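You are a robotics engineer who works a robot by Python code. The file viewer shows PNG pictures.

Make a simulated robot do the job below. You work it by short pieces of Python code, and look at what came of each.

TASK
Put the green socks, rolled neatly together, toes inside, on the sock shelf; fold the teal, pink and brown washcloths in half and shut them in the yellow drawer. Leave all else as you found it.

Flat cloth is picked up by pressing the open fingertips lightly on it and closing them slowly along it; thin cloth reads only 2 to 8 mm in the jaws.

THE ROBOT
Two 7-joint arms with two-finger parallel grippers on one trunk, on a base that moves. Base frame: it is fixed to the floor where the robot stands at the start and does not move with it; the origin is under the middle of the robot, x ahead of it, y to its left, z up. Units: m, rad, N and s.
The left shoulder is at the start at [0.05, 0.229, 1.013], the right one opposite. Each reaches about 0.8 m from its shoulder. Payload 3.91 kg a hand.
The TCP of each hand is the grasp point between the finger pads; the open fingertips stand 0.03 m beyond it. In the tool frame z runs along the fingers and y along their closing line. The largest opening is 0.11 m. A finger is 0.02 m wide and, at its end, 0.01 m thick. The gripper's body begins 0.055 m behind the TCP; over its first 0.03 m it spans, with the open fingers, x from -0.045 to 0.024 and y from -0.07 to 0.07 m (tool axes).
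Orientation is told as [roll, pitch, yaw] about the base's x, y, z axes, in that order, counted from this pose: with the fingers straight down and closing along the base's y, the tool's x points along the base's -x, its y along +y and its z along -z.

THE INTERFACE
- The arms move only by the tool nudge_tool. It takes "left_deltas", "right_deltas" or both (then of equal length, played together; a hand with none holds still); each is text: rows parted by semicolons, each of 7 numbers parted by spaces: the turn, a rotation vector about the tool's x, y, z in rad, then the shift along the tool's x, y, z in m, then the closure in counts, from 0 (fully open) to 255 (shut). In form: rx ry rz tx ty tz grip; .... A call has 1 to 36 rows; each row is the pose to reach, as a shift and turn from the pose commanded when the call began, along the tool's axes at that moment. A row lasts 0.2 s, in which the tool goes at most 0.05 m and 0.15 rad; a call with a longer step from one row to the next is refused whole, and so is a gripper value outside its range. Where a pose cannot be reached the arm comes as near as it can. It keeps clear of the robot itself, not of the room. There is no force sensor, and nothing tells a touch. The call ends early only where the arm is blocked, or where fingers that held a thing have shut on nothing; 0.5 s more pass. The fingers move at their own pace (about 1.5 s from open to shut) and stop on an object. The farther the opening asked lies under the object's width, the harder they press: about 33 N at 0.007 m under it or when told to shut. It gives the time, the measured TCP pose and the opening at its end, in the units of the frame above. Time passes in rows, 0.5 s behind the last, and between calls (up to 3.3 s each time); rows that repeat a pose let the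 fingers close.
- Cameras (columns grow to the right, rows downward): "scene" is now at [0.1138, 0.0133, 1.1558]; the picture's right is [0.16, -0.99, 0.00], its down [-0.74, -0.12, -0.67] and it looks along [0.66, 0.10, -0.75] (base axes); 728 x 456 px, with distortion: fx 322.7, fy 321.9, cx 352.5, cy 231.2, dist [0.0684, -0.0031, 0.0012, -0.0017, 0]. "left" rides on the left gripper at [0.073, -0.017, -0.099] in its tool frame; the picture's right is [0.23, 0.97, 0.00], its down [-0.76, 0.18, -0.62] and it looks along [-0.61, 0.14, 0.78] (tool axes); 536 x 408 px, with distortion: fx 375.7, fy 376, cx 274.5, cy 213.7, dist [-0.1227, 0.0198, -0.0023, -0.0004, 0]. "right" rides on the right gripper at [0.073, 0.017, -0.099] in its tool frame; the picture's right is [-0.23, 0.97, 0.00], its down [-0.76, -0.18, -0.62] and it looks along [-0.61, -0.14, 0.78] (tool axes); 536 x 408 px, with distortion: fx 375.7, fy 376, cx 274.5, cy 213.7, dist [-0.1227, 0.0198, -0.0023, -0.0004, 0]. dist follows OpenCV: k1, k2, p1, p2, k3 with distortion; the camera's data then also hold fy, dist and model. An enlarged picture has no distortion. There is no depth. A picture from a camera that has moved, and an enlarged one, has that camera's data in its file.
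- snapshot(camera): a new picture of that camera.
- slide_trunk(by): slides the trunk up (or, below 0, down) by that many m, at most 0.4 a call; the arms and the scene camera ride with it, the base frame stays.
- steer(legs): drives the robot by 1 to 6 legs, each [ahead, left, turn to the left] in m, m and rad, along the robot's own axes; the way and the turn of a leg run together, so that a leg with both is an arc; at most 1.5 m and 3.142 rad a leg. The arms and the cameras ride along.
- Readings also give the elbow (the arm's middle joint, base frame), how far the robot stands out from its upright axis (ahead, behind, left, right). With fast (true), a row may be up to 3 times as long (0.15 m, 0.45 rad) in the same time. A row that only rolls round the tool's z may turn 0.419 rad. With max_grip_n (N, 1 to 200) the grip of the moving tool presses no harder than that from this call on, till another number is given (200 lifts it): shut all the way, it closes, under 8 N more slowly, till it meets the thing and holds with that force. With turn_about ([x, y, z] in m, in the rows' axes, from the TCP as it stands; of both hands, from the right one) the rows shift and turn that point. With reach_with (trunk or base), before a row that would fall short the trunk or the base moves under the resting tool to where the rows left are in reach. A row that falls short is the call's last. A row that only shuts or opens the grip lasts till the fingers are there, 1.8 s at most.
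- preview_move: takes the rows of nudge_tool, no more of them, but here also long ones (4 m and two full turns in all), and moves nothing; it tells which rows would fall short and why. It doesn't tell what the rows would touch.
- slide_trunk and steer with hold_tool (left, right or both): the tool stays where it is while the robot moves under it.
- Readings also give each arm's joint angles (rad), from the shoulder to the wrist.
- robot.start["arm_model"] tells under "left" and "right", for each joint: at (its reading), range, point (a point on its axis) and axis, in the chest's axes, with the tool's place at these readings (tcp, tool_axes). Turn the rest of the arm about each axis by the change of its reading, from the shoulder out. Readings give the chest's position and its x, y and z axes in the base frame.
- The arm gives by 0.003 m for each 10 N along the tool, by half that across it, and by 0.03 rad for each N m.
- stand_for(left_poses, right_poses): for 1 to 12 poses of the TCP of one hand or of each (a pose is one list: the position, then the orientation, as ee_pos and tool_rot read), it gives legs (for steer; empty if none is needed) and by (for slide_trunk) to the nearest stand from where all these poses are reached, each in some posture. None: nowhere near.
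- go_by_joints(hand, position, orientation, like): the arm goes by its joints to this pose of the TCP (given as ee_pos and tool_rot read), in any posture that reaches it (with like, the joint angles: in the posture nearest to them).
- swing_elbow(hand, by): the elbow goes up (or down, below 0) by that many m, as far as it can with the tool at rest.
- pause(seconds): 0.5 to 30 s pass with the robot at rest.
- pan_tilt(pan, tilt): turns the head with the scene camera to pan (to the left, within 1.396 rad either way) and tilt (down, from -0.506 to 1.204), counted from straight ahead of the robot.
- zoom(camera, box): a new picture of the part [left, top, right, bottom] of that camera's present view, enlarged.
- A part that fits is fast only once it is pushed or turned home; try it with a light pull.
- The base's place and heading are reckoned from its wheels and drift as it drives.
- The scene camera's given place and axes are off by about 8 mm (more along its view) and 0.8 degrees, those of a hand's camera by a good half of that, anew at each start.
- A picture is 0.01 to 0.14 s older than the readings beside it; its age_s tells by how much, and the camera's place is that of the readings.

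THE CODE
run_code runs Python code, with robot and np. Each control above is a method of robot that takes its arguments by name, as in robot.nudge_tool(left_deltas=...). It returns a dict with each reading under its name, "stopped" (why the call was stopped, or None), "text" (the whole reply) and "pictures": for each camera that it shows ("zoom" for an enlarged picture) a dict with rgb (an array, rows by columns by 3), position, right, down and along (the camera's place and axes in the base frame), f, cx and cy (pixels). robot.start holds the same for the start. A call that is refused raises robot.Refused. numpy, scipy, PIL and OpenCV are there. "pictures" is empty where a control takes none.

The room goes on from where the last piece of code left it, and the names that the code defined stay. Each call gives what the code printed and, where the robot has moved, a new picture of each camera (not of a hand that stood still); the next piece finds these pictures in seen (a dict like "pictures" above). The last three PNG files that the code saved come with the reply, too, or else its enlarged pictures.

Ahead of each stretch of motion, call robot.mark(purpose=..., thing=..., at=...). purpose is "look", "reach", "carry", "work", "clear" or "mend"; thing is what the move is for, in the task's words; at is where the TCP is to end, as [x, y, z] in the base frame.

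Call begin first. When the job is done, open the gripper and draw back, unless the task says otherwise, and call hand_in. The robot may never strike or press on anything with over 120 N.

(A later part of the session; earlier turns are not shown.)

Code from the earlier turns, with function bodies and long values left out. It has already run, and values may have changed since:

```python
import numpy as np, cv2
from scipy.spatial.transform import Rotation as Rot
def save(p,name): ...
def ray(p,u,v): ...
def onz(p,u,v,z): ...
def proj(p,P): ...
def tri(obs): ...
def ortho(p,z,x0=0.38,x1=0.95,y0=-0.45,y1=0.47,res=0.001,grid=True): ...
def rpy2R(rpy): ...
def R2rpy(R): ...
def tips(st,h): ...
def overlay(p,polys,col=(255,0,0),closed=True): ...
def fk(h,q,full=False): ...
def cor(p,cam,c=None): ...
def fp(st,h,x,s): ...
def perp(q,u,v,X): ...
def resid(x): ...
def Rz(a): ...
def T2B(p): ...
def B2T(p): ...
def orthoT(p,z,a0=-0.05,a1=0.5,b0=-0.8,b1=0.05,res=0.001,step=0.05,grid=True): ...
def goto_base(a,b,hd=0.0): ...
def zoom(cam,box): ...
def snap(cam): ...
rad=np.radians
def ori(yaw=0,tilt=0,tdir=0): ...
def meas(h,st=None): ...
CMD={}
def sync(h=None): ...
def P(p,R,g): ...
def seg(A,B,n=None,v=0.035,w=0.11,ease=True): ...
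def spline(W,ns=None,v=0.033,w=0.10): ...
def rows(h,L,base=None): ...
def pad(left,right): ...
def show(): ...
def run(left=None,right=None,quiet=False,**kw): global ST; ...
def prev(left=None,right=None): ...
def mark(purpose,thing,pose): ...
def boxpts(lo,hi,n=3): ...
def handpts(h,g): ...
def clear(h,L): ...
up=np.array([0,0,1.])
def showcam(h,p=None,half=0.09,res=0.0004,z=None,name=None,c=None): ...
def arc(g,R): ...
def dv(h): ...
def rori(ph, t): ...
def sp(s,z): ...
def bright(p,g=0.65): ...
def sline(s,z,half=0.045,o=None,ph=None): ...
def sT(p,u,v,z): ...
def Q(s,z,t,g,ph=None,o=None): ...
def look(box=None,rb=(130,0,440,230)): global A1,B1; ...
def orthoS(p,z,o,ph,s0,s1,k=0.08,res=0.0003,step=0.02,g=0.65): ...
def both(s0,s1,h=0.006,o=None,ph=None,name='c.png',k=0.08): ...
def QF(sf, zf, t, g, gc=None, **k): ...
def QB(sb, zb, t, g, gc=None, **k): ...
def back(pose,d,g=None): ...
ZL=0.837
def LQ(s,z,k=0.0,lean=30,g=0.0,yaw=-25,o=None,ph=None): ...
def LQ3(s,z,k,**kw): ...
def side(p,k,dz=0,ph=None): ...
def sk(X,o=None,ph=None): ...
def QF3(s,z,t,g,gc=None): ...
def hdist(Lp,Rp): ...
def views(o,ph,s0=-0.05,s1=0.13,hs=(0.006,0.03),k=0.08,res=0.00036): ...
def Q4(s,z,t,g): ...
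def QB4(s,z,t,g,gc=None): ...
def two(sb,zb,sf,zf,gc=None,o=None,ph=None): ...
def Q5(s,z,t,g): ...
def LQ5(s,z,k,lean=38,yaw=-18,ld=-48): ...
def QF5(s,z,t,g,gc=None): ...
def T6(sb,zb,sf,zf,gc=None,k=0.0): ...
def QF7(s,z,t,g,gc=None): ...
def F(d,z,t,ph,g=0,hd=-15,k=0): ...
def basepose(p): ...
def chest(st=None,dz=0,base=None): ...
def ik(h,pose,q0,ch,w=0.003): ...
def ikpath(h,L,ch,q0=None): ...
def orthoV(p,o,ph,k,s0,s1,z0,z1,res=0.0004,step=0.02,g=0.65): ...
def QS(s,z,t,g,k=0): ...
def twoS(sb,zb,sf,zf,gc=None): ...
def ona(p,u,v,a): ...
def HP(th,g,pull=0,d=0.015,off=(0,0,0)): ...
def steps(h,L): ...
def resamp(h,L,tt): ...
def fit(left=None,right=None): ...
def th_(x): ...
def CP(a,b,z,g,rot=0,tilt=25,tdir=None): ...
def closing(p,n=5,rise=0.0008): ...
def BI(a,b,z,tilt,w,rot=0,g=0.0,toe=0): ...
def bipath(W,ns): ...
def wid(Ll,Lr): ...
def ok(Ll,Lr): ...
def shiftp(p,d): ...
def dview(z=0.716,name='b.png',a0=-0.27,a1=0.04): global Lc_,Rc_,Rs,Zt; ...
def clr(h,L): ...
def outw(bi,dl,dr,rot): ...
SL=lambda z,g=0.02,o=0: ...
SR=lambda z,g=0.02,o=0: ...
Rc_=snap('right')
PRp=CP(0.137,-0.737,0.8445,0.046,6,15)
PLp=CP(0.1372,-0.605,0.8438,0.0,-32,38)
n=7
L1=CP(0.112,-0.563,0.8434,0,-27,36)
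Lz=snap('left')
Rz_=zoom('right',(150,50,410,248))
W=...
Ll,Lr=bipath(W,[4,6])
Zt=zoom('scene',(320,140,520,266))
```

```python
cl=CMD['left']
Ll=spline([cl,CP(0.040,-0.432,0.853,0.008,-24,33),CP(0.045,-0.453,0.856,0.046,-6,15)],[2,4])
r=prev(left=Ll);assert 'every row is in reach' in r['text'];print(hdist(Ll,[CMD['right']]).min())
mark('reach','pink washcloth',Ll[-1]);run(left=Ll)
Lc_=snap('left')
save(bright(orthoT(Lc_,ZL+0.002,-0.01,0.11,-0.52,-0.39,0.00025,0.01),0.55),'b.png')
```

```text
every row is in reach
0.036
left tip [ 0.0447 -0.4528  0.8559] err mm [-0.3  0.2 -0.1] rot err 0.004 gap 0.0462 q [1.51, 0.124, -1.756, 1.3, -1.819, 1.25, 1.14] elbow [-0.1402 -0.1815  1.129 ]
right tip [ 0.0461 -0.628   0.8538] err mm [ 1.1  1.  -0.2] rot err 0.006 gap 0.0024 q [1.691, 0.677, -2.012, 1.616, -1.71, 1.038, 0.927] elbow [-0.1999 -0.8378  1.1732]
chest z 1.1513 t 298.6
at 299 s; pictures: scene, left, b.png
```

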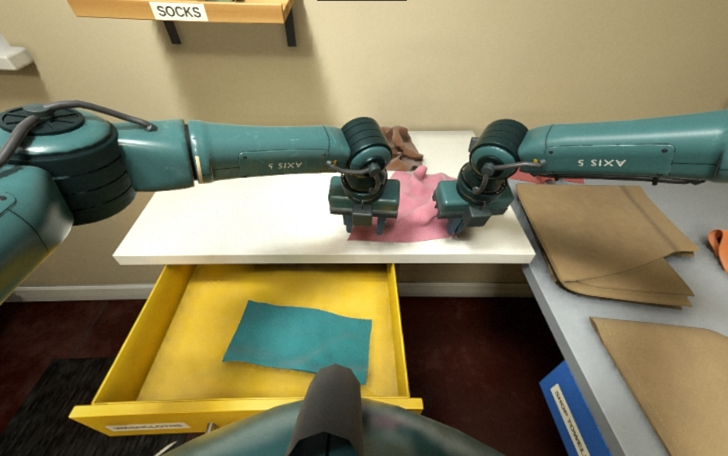

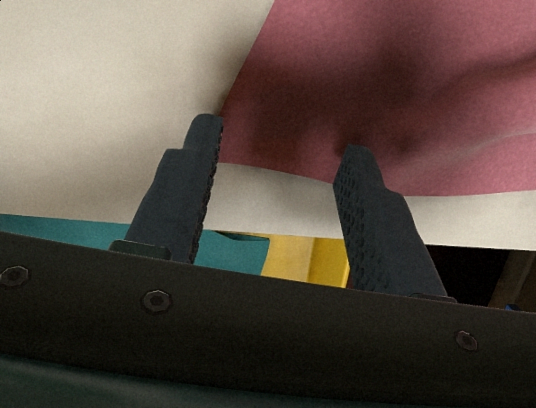

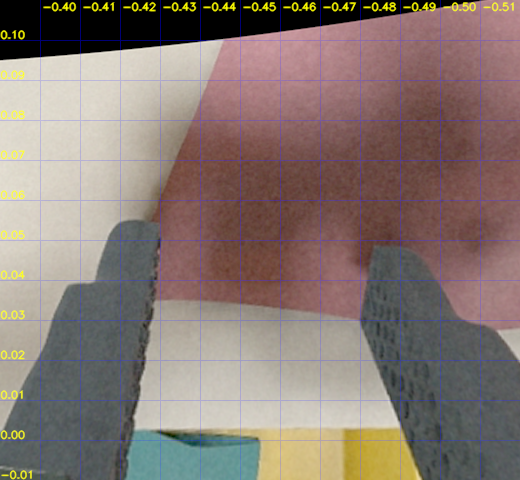

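```python
def lean(p,deg,rot=0):
    """top of the hand moves to the left by deg"""
    return P(p[0],Rot.from_rotvec(dv(rot)*rad(-deg)).as_matrix()@p[1],p[2])
cl=CMD['left'];cr=CMD['right']
PLp=CP(0.0505,-0.453,0.8397,0.046,-7,15)
n=7
Lc=[P(PLp[0]+(dv(-97)*0.018+up*0.0005)*i/n,PLp[1],0.046*(1-i/n)) for i in range(1,n+1)]
Lc+=[P(Lc[-1][0]+up*0.0004,PLp[1],0),P(Lc[-1][0]+up*0.0012,PLp[1],0)]
Ll=seg(cl,PLp,3)+[PLp]+Lc
R1_=lean(CP(0.044,-0.628,0.852,0,2,15),-8)
print(R1_[1][:,2])
Lr=seg(cr,R1_,4)+[R1_]*9
print(hdist(Ll,Lr).min(),wid(Ll,Lr)[-1]);ok(Ll,Lr)
run(left=Ll,right=Lr)
Lz=zoom('left',(150,50,410,248));save(bright(Lz,0.6),'b.png')
```

```text
[ 0.2587  0.1434 -0.9553]
0.031 0.153
every row is in reach
left tip [ 0.0478 -0.4709  0.8414] err mm [-0.5  0.   0. ] rot err 0.003 gap 0.0024 q [1.478, 0.059, -1.763, 1.218, -1.833, 1.23, 1.121] elbow [-0.1406 -0.2018  1.1191]
right tip [ 0.0444 -0.6273  0.8516] err mm [ 0.4  0.7 -0.4] rot err 0.001 gap 0.0024 q [1.649, 0.757, -1.969, 1.627, -1.651, 0.946, 0.887] elbow [-0.2145 -0.8578  1.1622]
chest z 1.1513 t 301.4
at 301 s; pictures: scene, right, left, b.png
```

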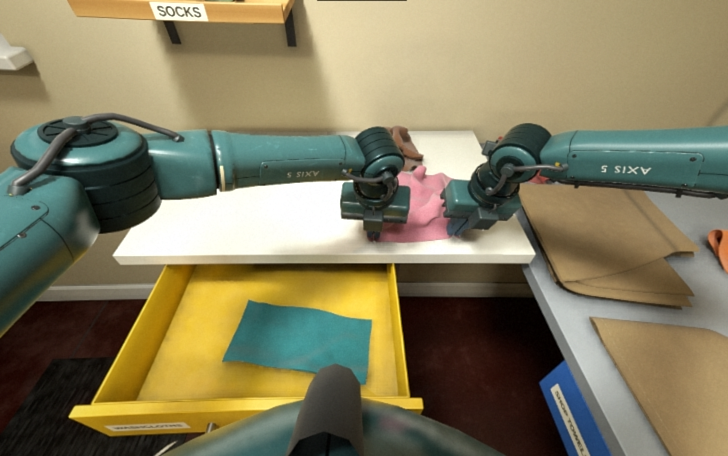

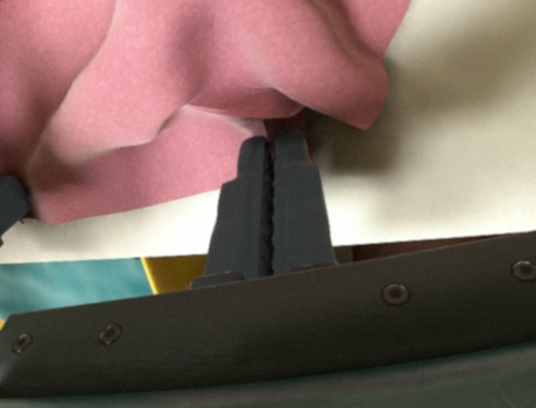

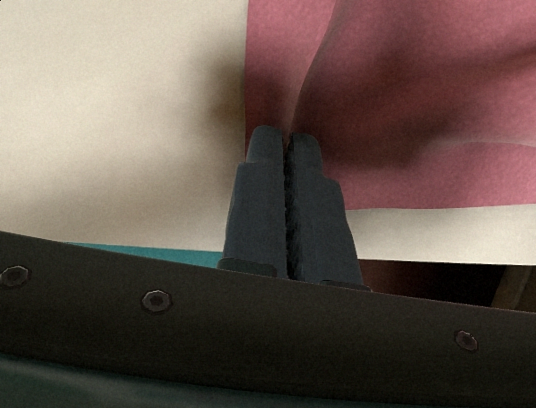

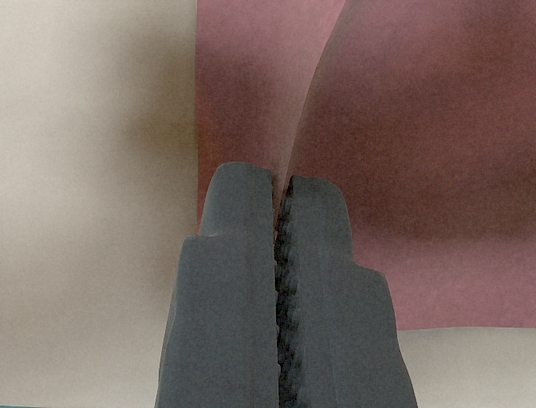

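```python
def BJ(a,b,z,tilt,w,rot=0,g=0.0,ln=3.5):
    l,r_=BI(a,b,z,tilt,w,rot,g);return lean(l,ln,rot),lean(r_,-ln,rot)
WP=0.155;BP=-0.33
W=[BJ(0.04,-0.545,0.875,10,WP,0),BJ(0.0,-0.485,0.985,-5,WP,-1),BJ(-0.08,-0.385,1.065,-18,WP,-3),BJ(-0.165,BP,1.04,-27,WP,-4),BJ(-0.18,BP,0.99,-28,WP,-4)]
Ll,Lr=bipath(W,[2,4,5,4,2]);print(hdist(Ll,Lr).min(),clr('left',Ll),clr('right',Lr),wid(Ll,Lr).max())
ext=[BJ(-0.175,BP,0.945,-28,WP,-4),BJ(-0.075,BP,0.84,-24,WP,-4),BJ(-0.085,BP,0.79,-8,WP,-4),BJ(-0.112,BP,0.73,12,WP,-4)]
El=spline([Ll[-1]]+[e[0] for e in ext],[2,5,3,3]);Er=spline([Lr[-1]]+[e[1] for e in ext],[2,5,3,3]);print(clr('left',El),clr('right',Er),hdist(El,Er).min())
r=prev(left=Ll+El,right=Lr+Er)
```

```text
0.028 {'table': 0.017} {'table': 0.018} 0.156
{'table': 0.036} {'table': 0.041, 'dR': 0.029} 0.028
every row is in reach
at 301 s; pictures: scene
```

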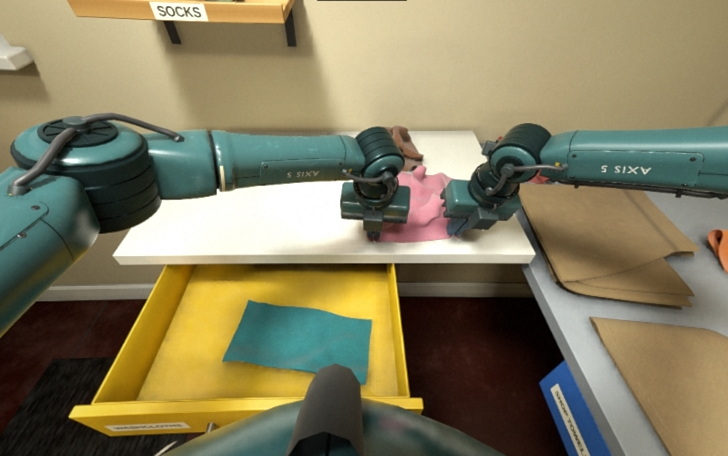

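```python
mark('carry','pink washcloth',ext[-1][0]);run(left=Ll,right=Lr)
Zt=zoom('scene',(110,200,470,425));save(bright(Zt,0.8),'a.png')
```

```text
left tip [-0.1755 -0.2523  0.9902] err mm [-0.9  0.4  0.2] rot err 0.003 gap 0.0024 q [1.78, 0.808, -1.723, 1.916, -0.983, 1.726, 1.04] elbow [-0.2255  0.0102  1.195 ]
right tip [-0.1909 -0.4109  0.9945] err mm [ 0.   0.9 -0.5] rot err 0.004 gap 0.0024 q [1.841, 0.262, -1.763, 1.712, -0.829, 1.429, 1.381] elbow [-0.1577 -0.7188  1.229 ]
chest z 1.151 t 305.4
at 306 s; pictures: scene, right, left, a.png
```

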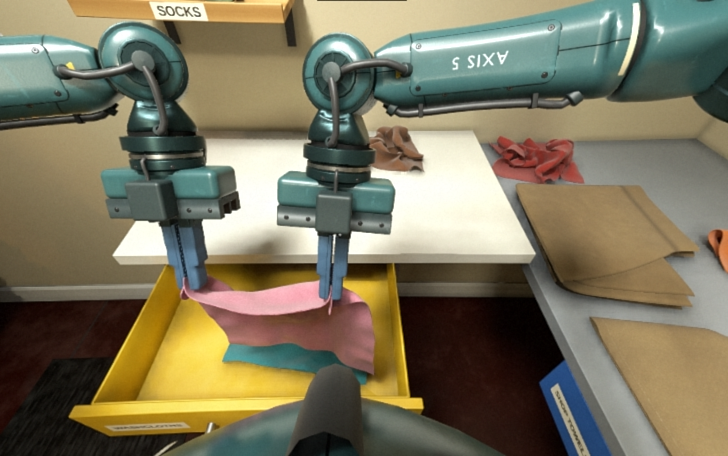

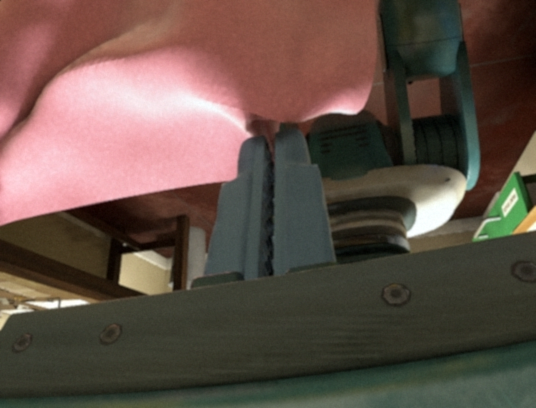

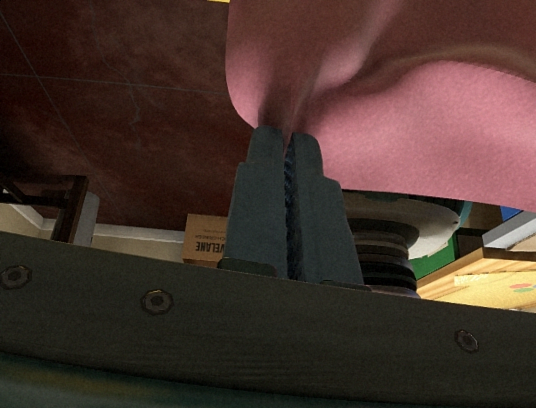

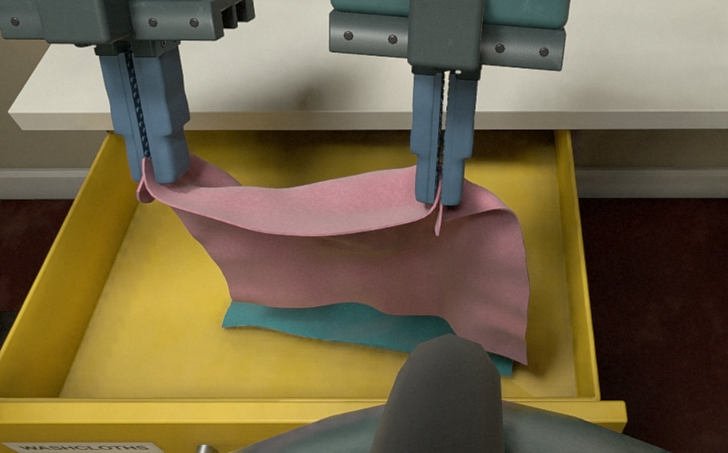

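```python
E_=[(231,300),(290,308),(350,302),(400,315),(445,320),(470,341),(527,364)]
for z in (0.73,0.75,0.77,0.79):
    X=np.array([B2T(onz(Zt,*uv,z)) for uv in E_]);print(z,np.round(X[:,0],3),np.round(X[[0,-1],1],3),np.linalg.norm(np.diff(X,axis=0),axis=1).sum())
```

```text
0.73 [-0.132 -0.139 -0.134 -0.146 -0.15  -0.168 -0.187] [-0.206 -0.467] 0.2737227586262713
0.75 [-0.141 -0.148 -0.143 -0.154 -0.159 -0.176 -0.194] [-0.214 -0.466] 0.2641412414780607
0.77 [-0.15  -0.157 -0.152 -0.163 -0.167 -0.184 -0.202] [-0.222 -0.465] 0.2545597243298502
0.79 [-0.159 -0.166 -0.161 -0.171 -0.175 -0.192 -0.209] [-0.23  -0.464] 0.24497820718163957
at 306 s; pictures: none, as the robot has not moved
```

```python
W=[BJ(-0.175,BP,0.953,-28,WP,-4),BJ(-0.152,BP,0.926,-28,WP,-4),BJ(-0.078,BP,0.848,-25,WP,-4)]
Ll,Lr=bipath(W,[2,2,5]);ok(Ll,Lr)
mark('work','pink washcloth',W[-1][0]);run(left=Ll,right=Lr)
Zt=zoom('scene',(150,240,430,415));save(bright(Zt,0.8),'a.png')
save(bright(orthoT(Zt,0.72,-0.24,0.04,-0.53,-0.14,0.0005,0.02),0.8),'b.png')
```

```text
every row is in reach
left tip [-0.0725 -0.2522  0.8486] err mm [0.1 0.5 0.6] rot err 0.005 gap 0.0024 q [1.522, 0.592, -1.831, 1.438, -1.229, 1.564, 0.724] elbow [-0.1818 -0.0432  1.133 ]
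right tip [-0.0884 -0.4115  0.8535] err mm [0.5 0.4 0.5] rot err 0.005 gap 0.0024 q [1.571, 0.12, -1.909, 1.25, -1.025, 1.388, 1.051] elbow [-0.1418 -0.6766  1.145 ]
chest z 1.1513 t 310.1
at 310 s; pictures: scene, right, left, a.png, b.png
```

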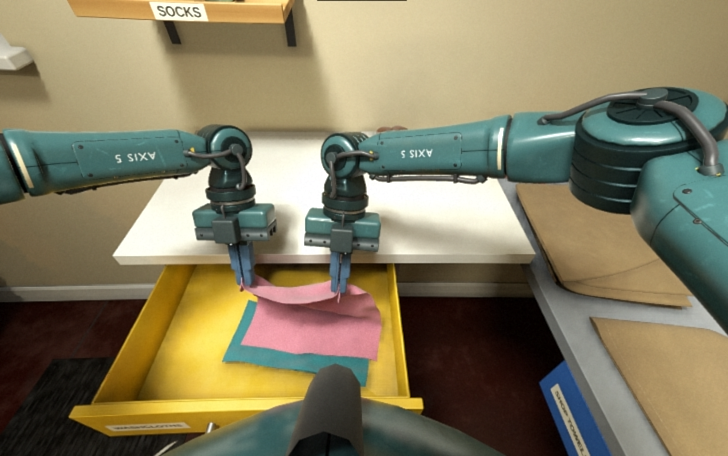

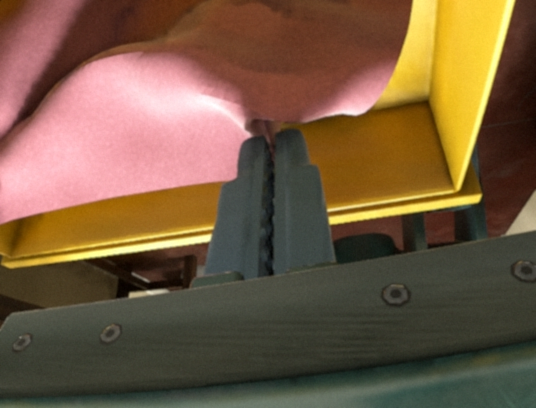

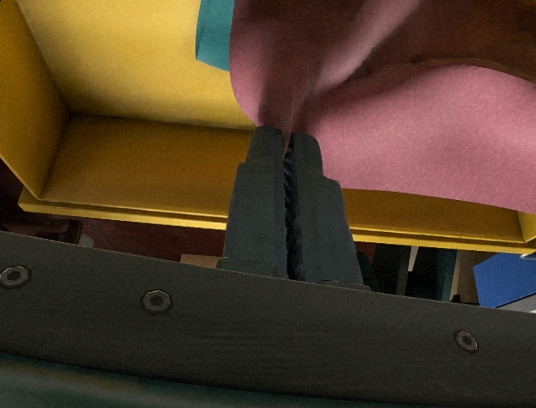

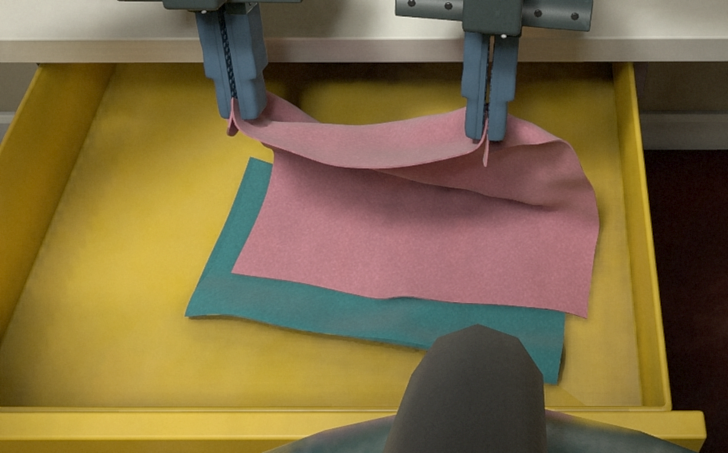

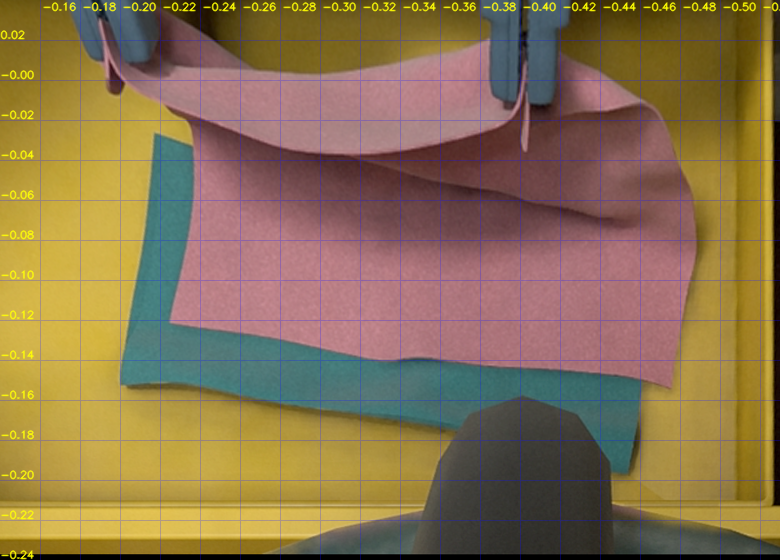

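```python
ro=-7.5;BP=-0.352
W=[BJ(-0.074,-0.338,0.803,-11,WP,-6),BJ(-0.096,-0.347,0.760,5,WP,ro,ln=2),BJ(-0.116,BP,0.734,13,WP,ro,ln=0.5)]
Ll,Lr=bipath(W,[3,3,3]);ok(Ll,Lr);print(hdist(Ll,Lr).min(),clr('left',Ll),clr('right',Lr))
assert min(clr('right',Lr).values())>0.005
mark('work','pink washcloth',W[-1][0]);run(left=Ll,right=Lr)
dview(0.72,a0=-0.24,a1=0.04);save(bright(Zt),'a.png')
```

```text
every row is in reach
0.022 {'table': 0.039} {'table': 0.049, 'dR': 0.017, 'dF': 0.046}
left tip [-0.1066 -0.2752  0.7344] err mm [-0.7 -0.   0.4] rot err 0.003 gap 0.0024 q [1.363, 0.723, -2.046, 1.997, -2.257, 1.037, 1.414] elbow [-0.2116 -0.0079  1.0932]
right tip [-0.1318 -0.432   0.7398] err mm [-0.2  1.3  0.8] rot err 0.004 gap 0.0024 q [1.581, 0.047, -2.262, 1.817, -2.012, 0.997, 2.105] elbow [-0.1408 -0.658   1.143 ]
chest z 1.1525 t 312.5
at 312 s; pictures: scene, right, left, b.png, a.png
```

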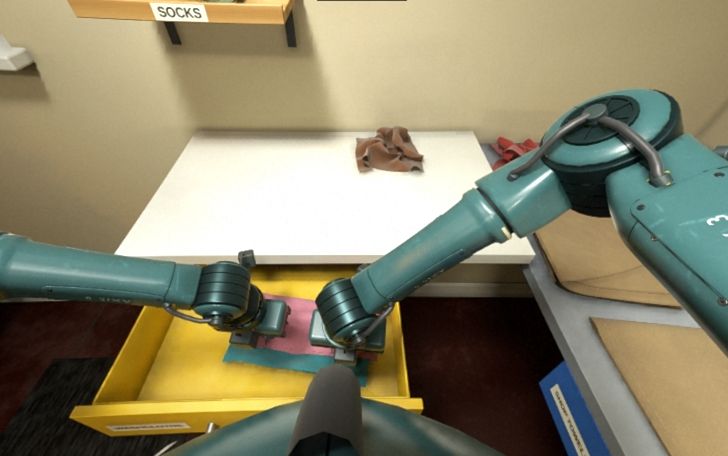

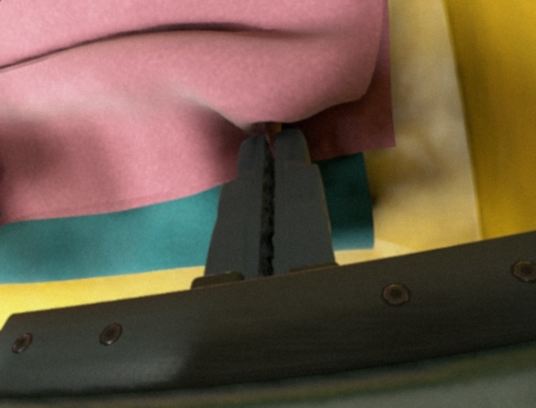

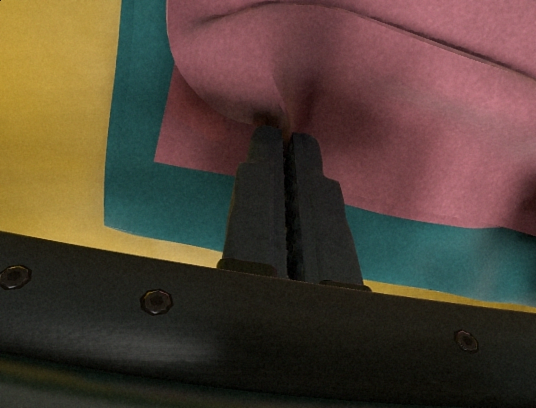

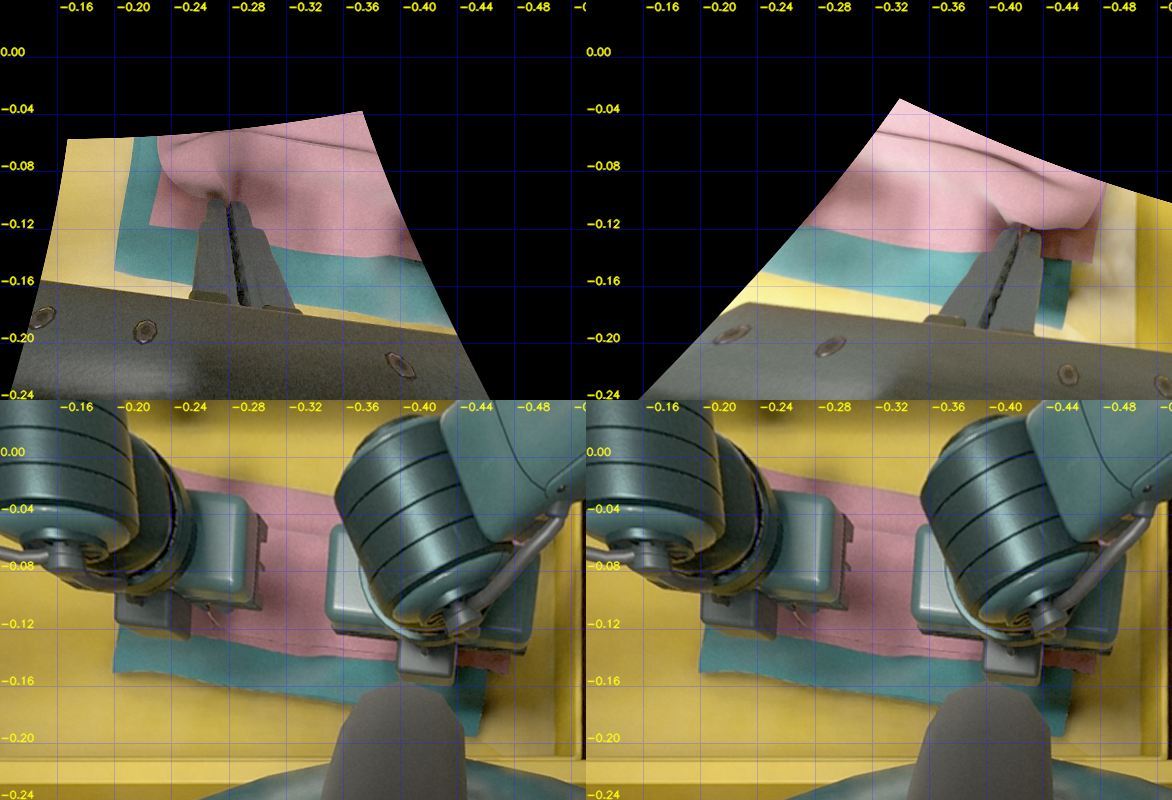

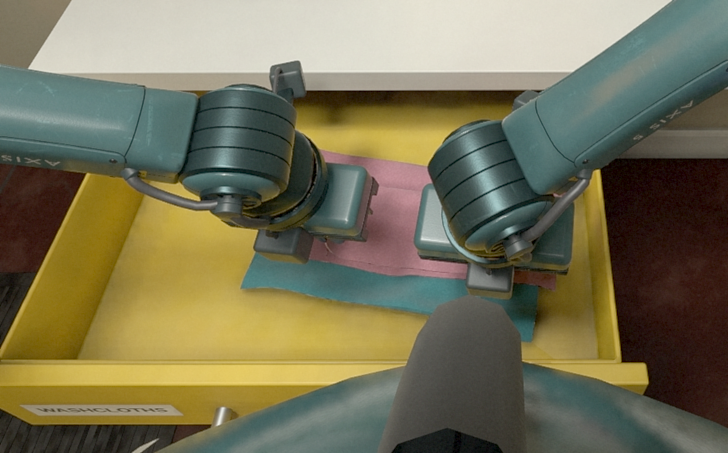

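```python
Z1_=zoom('scene',(235,290,400,393));save(bright(Z1_,0.8),'a.png')
save(bright(orthoT(Z1_,0.72,-0.17,0.02,-0.50,-0.19,0.0003,0.01),0.8),'c.png')
save(np.hstack([bright(Lc_,0.6),bright(Rc_,0.6)]),'b.png')
```

```text
at 312 s; pictures: a.png, c.png, b.png
```

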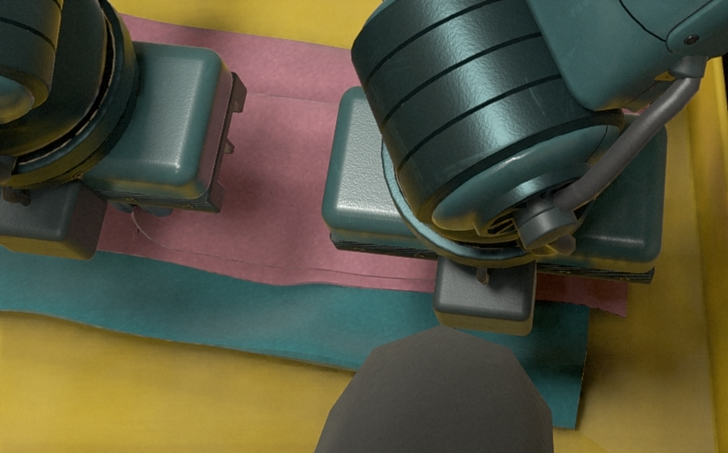

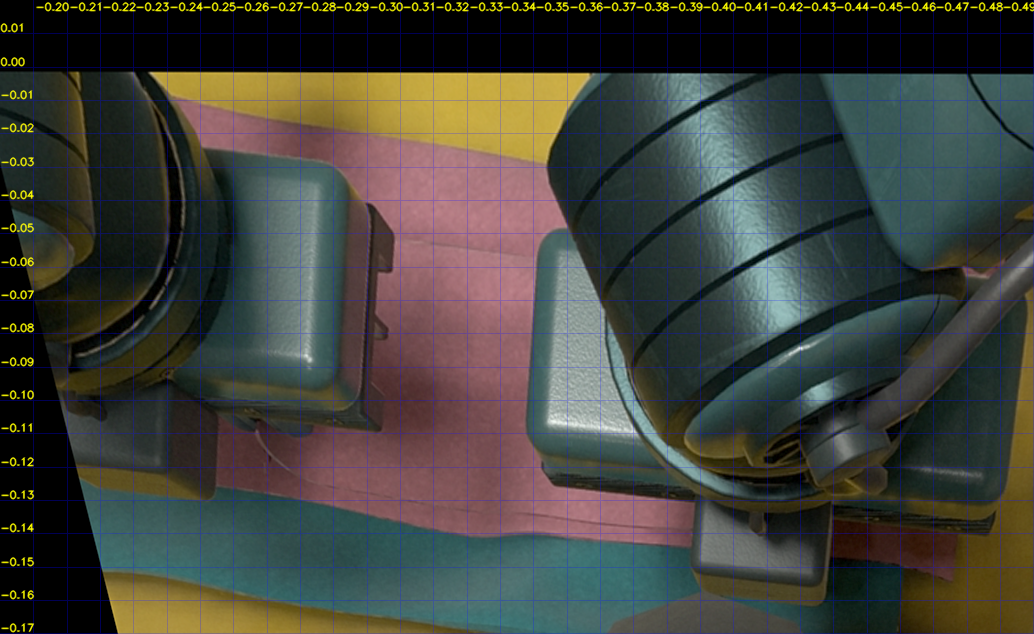

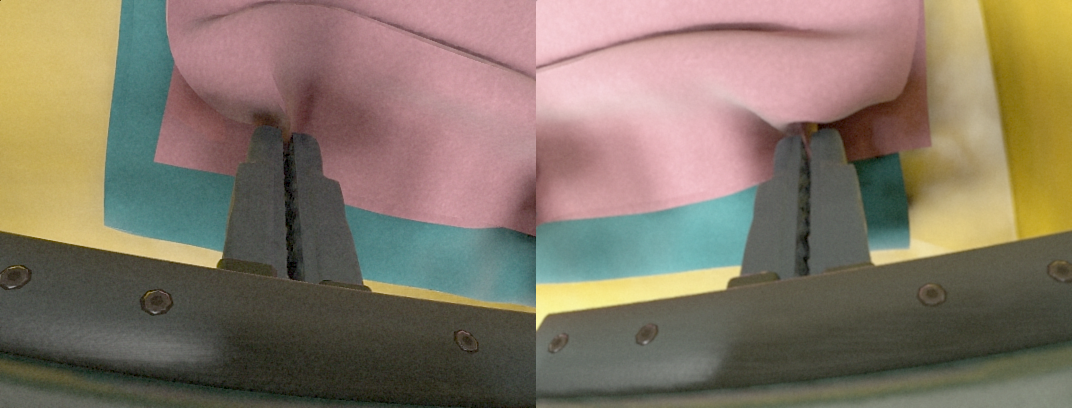

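```python
W=[BJ(-0.108,BP,0.80,-5,WP,ro,ln=2),BJ(-0.075,BP+0.003,0.868,-22,WP,ro),BJ(-0.052,BP+0.003,0.856,-24,WP,ro)]
Ll,Lr=bipath(W,[3,4,2]);ok(Ll,Lr);print(hdist(Ll,Lr).min(),clr('left',Ll),clr('right',Lr))
assert min(clr('right',Lr).values())>0.005 and min(clr('left',Ll).values())>0.01
mark('mend','pink washcloth',W[-1][0]);run(left=Ll,right=Lr)
Zt=zoom('scene',(190,240,430,390));save(bright(Zt,0.8),'a.png')
```

```text
every row is in reach
0.024 {'table': 0.035} {'dR': 0.036}
left tip [-0.0423 -0.2722  0.8569] err mm [-0.4 -0.   0.9] rot err 0.004 gap 0.0024 q [1.552, 0.476, -1.847, 1.29, -1.201, 1.588, 0.628] elbow [-0.165  -0.0757  1.139 ]
right tip [-0.0673 -0.4294  0.861 ] err mm [ 0.3  1.  -0. ] rot err 0.003 gap 0.0024 q [1.578, 0.168, -1.885, 1.229, -1.04, 1.412, 1.061] elbow [-0.1426 -0.691   1.1459]
chest z 1.1496 t 314.7
at 315 s; pictures: scene, right, left, a.png
```

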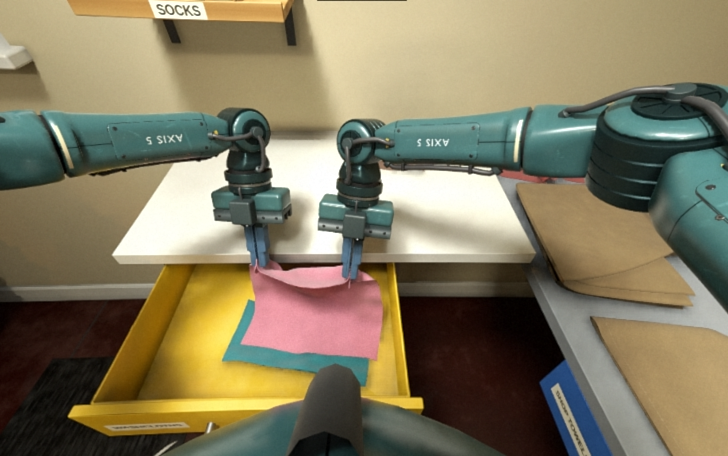

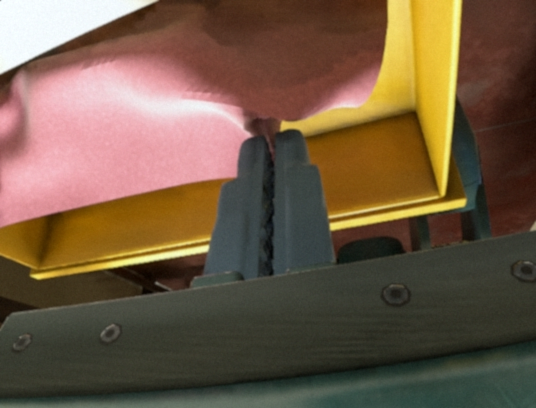

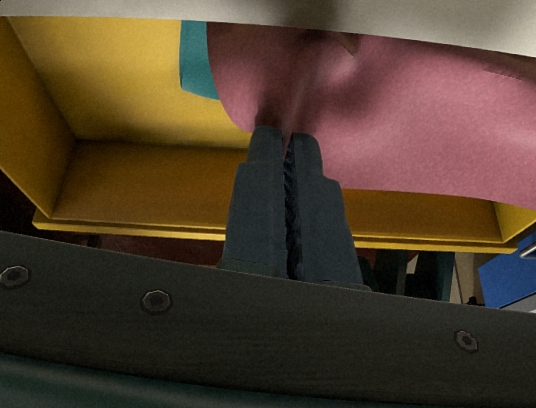

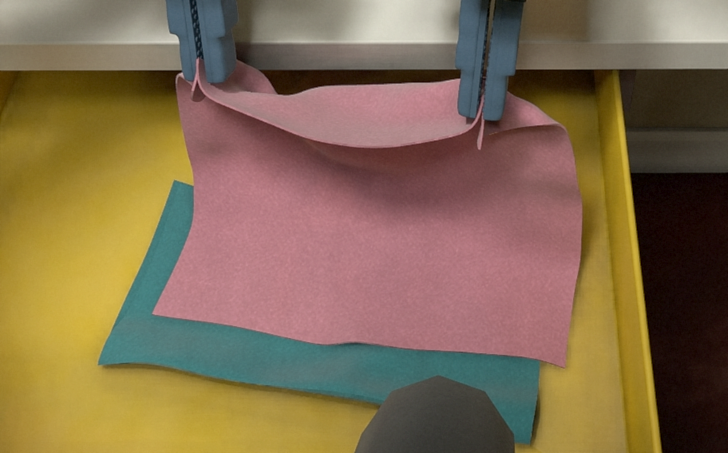

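```python
W=[BJ(-0.050,BP+0.002,0.832,-22,WP,ro),BJ(-0.072,BP+0.001,0.812,-14,WP,ro)]
Ll,Lr=bipath(W,[2,3]);ok(Ll,Lr);print(hdist(Ll,Lr).min(),clr('left',Ll),clr('right',Lr))
assert min(clr('right',Lr).values())>0.005 and min(clr('left',Ll).values())>0.01
mark('work','pink washcloth',BJ(-0.118,BP,0.722,13,WP,ro)[0]);run(left=Ll,right=Lr)
Zt=zoom('scene',(190,240,430,390));save(bright(Zt,0.8),'a.png')
```

```text
every row is in reach
0.029 {'table': 0.023} {'table': 0.042}
left tip [-0.0624 -0.2738  0.8127] err mm [-0.5  0.4  0.7] rot err 0.003 gap 0.0024 q [1.515, 0.586, -1.89, 1.548, -1.382, 1.342, 0.775] elbow [-0.1811 -0.0443  1.13  ]
right tip [-0.0879 -0.4313  0.8174] err mm [-0.3  1.   0.4] rot err 0.005 gap 0.0024 q [1.595, 0.213, -1.995, 1.477, -1.225, 1.155, 1.251] elbow [-0.1447 -0.7059  1.15  ]
chest z 1.1507 t 316.5
at 317 s; pictures: scene, right, left, a.png
```

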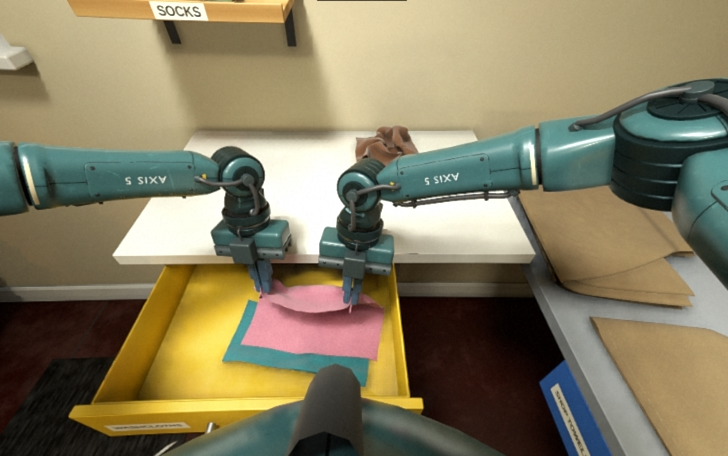

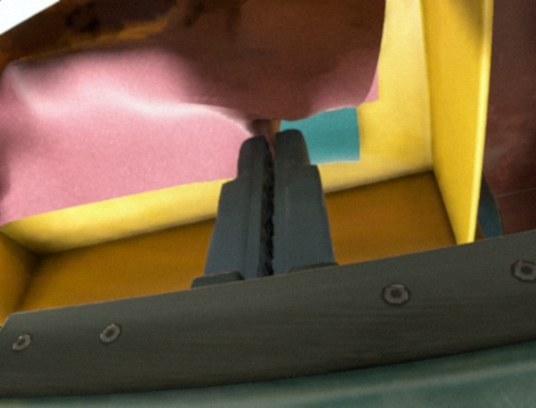

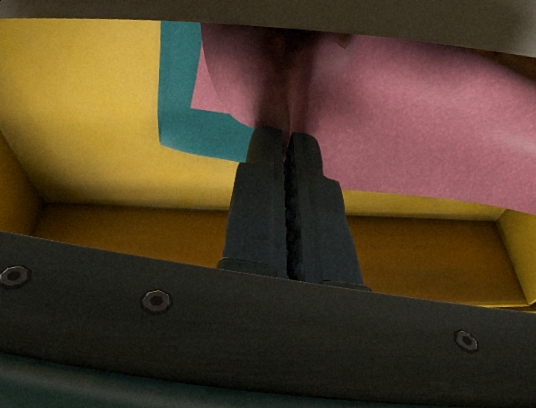

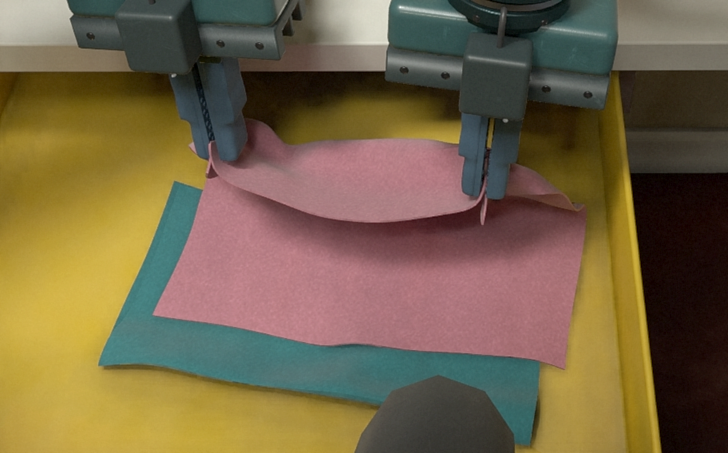

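```python
W=[BJ(-0.098,BP,0.787,-3,WP,ro,ln=2.5),BJ(-0.114,BP,0.757,7,WP,ro,ln=1.5),BJ(-0.119,BP,0.732,13,WP,ro,ln=0.3)]
Ll,Lr=bipath(W,[2,2,2]);ok(Ll,Lr);print(hdist(Ll,Lr).min(),clr('left',Ll),clr('right',Lr))
assert min(clr('right',Lr).values())>0.005 and min(clr('left',Ll).values())>0.01
run(left=Ll,right=Lr)
Z1_=zoom('scene',(235,280,400,383));save(bright(orthoT(Z1_,0.72,-0.17,0.03,-0.50,-0.19,0.0003,0.02),0.8),'c.png')
```

```text
every row is in reach
0.021 {'table': 0.042} {'dR': 0.017, 'dF': 0.042}
left tip [-0.109  -0.2753  0.7326] err mm [-0.2 -0.2  0.6] rot err 0.008 gap 0.0024 q [1.391, 0.709, -2.086, 1.998, -2.251, 1.019, 1.435] elbow [-0.2089 -0.0122  1.0982]
right tip [-0.1347 -0.4333  0.7364] err mm [-0.   0.  -0.6] rot err 0.004 gap 0.0024 q [1.564, 0.059, -2.253, 1.824, -2.03, 1.011, 2.112] elbow [-0.1416 -0.6613  1.1369]
chest z 1.1519 t 319.1
at 319 s; pictures: scene, right, left, c.png
```

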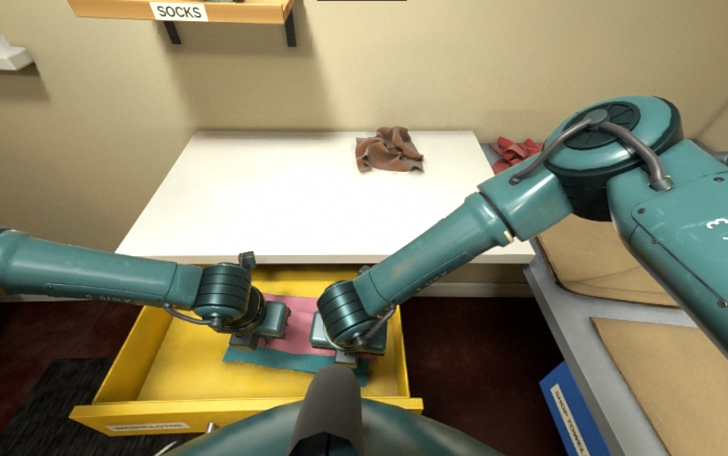

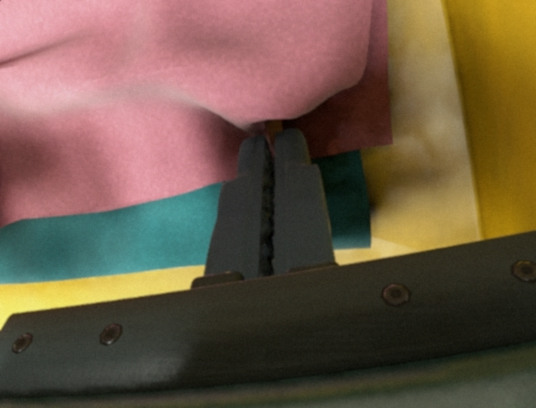

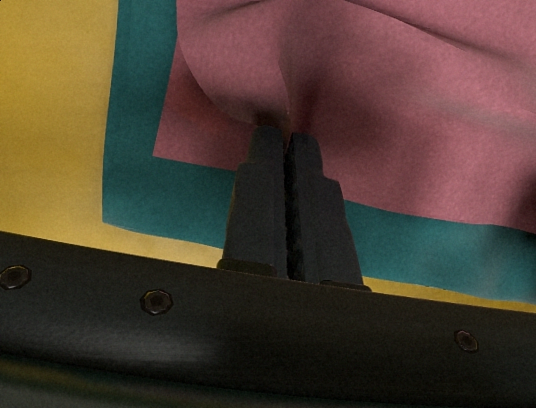

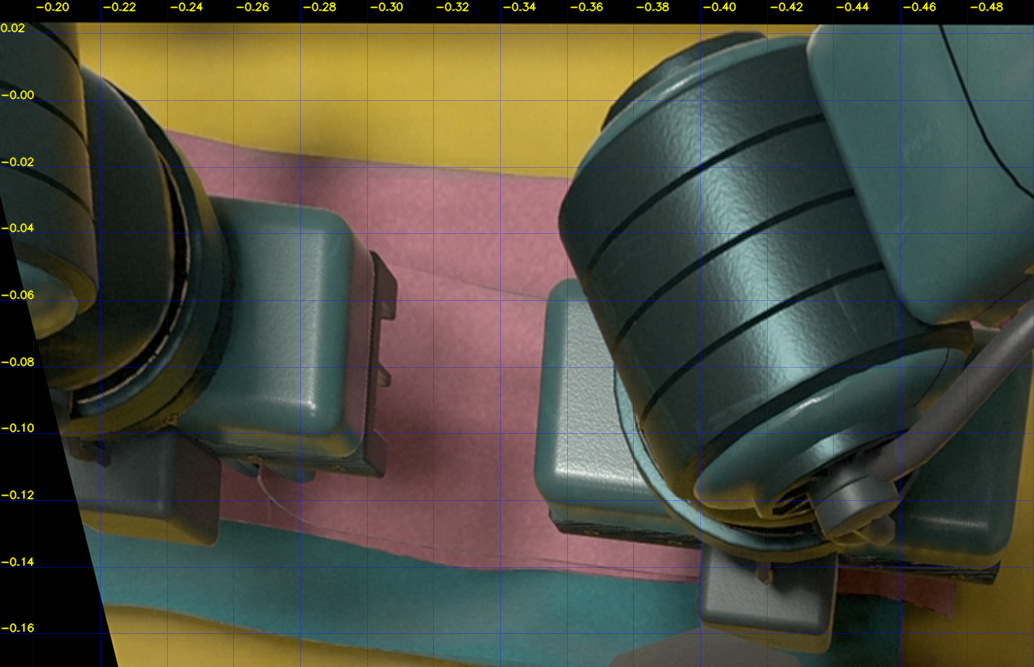

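```python
l0,r0=BJ(-0.1195,BP,0.7183,13,WP,ro,ln=0);r0=P(r0[0]-up*0.001,r0[1],0)
Ll,Lr=bipath([(l0,r0)],[3]);print(clr('right',Lr));run(left=Ll,right=Lr)
```

```text
{'dR': 0.011, 'dF': 0.038}
left tip [-0.1092 -0.2748  0.7191] err mm [0.2 0.3 0.8] rot err 0.005 gap 0.0024 q [1.356, 0.693, -2.093, 1.972, -2.295, 1.012, 1.454] elbow [-0.2075 -0.0153  1.0889]
right tip [-0.1351 -0.4331  0.7226] err mm [-0.   0.3  0.3] rot err 0.003 gap 0.0024 q [1.529, 0.044, -2.267, 1.789, -2.051, 1.009, 2.114] elbow [-0.1416 -0.6569  1.1258]
chest z 1.1519 t 320.1
at 320 s; pictures: scene, right, left
```

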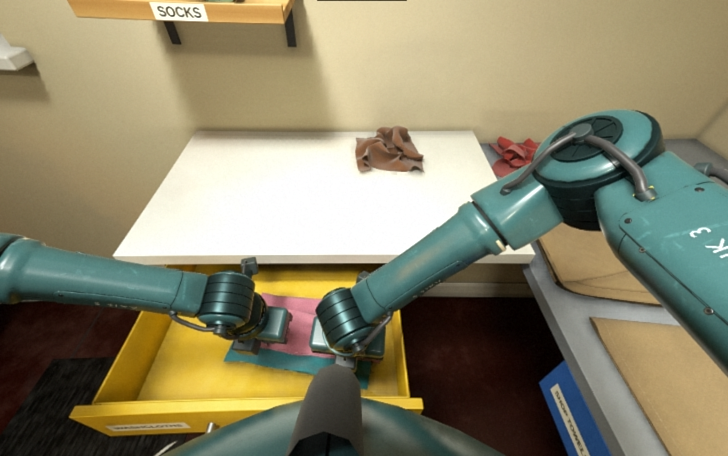

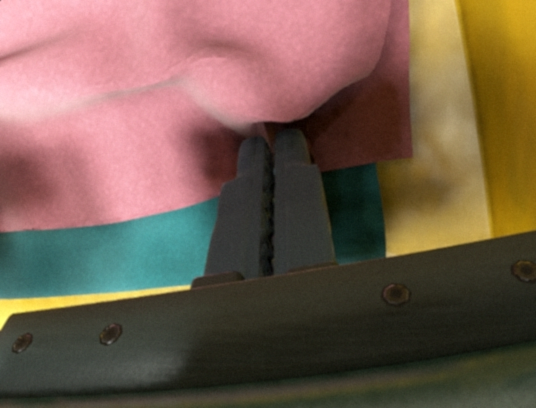

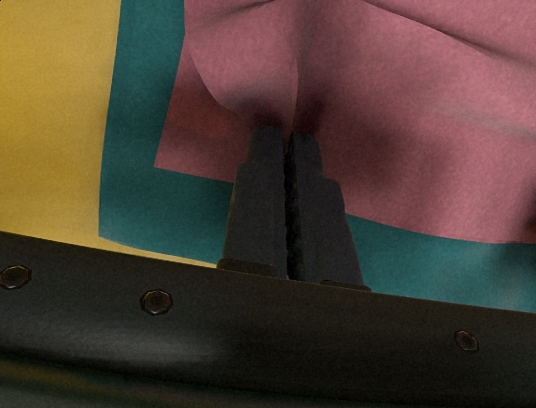

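```python
u=dv(ro+90)
def mv(p,o,z,g):return P(np.r_[(p[0]+u*o)[:2],z],p[1],g)
l1=mv(l0,0,0.7174,0.0);l2=mv(l0,0.0225,0.7174,0.047)
r1=mv(r0,0,0.7245,0.0);r2=mv(r0,0.016,0.7245,0.034);r3=mv(r0,0.016,0.7200,0.034);r4=mv(r0,-0.0045,0.7198,0.075)
Ll=[l1]+seg(l1,l2,6,ease=False)+[l2]*9
Lr=[r1,r1]+seg(r1,r2,5,ease=False)+[r3,r3]+seg(r3,r4,6,ease=False)+[r4]
Ll+=seg(l2,mv(l0,0.0225,0.735,0.047),2);Lr+=seg(r4,mv(r0,-0.003,0.738,0.075),2)
El=CP(-0.085,-0.245,0.865,0.046,-6,20);Er=CP(-0.095,-0.46,0.872,0.06,-3,20)
Ll+=seg(Ll[-1],El,4);Lr+=spline([Lr[-1],P(Lr[-1][0]+[0.012,0.002,0.06],Er[1],0.07),Er],[2,2])
ok(Ll,Lr);print(hdist(Ll,Lr).min(),clr('left',Ll),clr('right',Lr))
assert min(clr('right',Lr).values())>0.003
mark('work','pink washcloth',l2);run(left=Ll,right=Lr)
dview(0.718,a0=-0.24,a1=0.04);save(bright(Zt),'a.png')
```

```text
every row is in reach
0.02 {'table': 0.03} {'dR': 0.007, 'dF': 0.037}
left tip [-0.0852 -0.2449  0.8656] err mm [-0.2  0.1  0.6] rot err 0.004 gap 0.0469 q [1.689, 0.916, -1.998, 2.234, -2.079, 1.169, 1.351] elbow [-0.2465  0.0347  1.1659]
right tip [-0.0956 -0.4594  0.872 ] err mm [-0.6  0.6  0. ] rot err 0.004 gap 0.0602 q [1.868, 0.239, -2.103, 2.04, -1.881, 1.131, 1.93] elbow [-0.1565 -0.7152  1.2299]
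chest z 1.1502 t 325.3
at 325 s; pictures: scene, right, left, b.png, a.png
```

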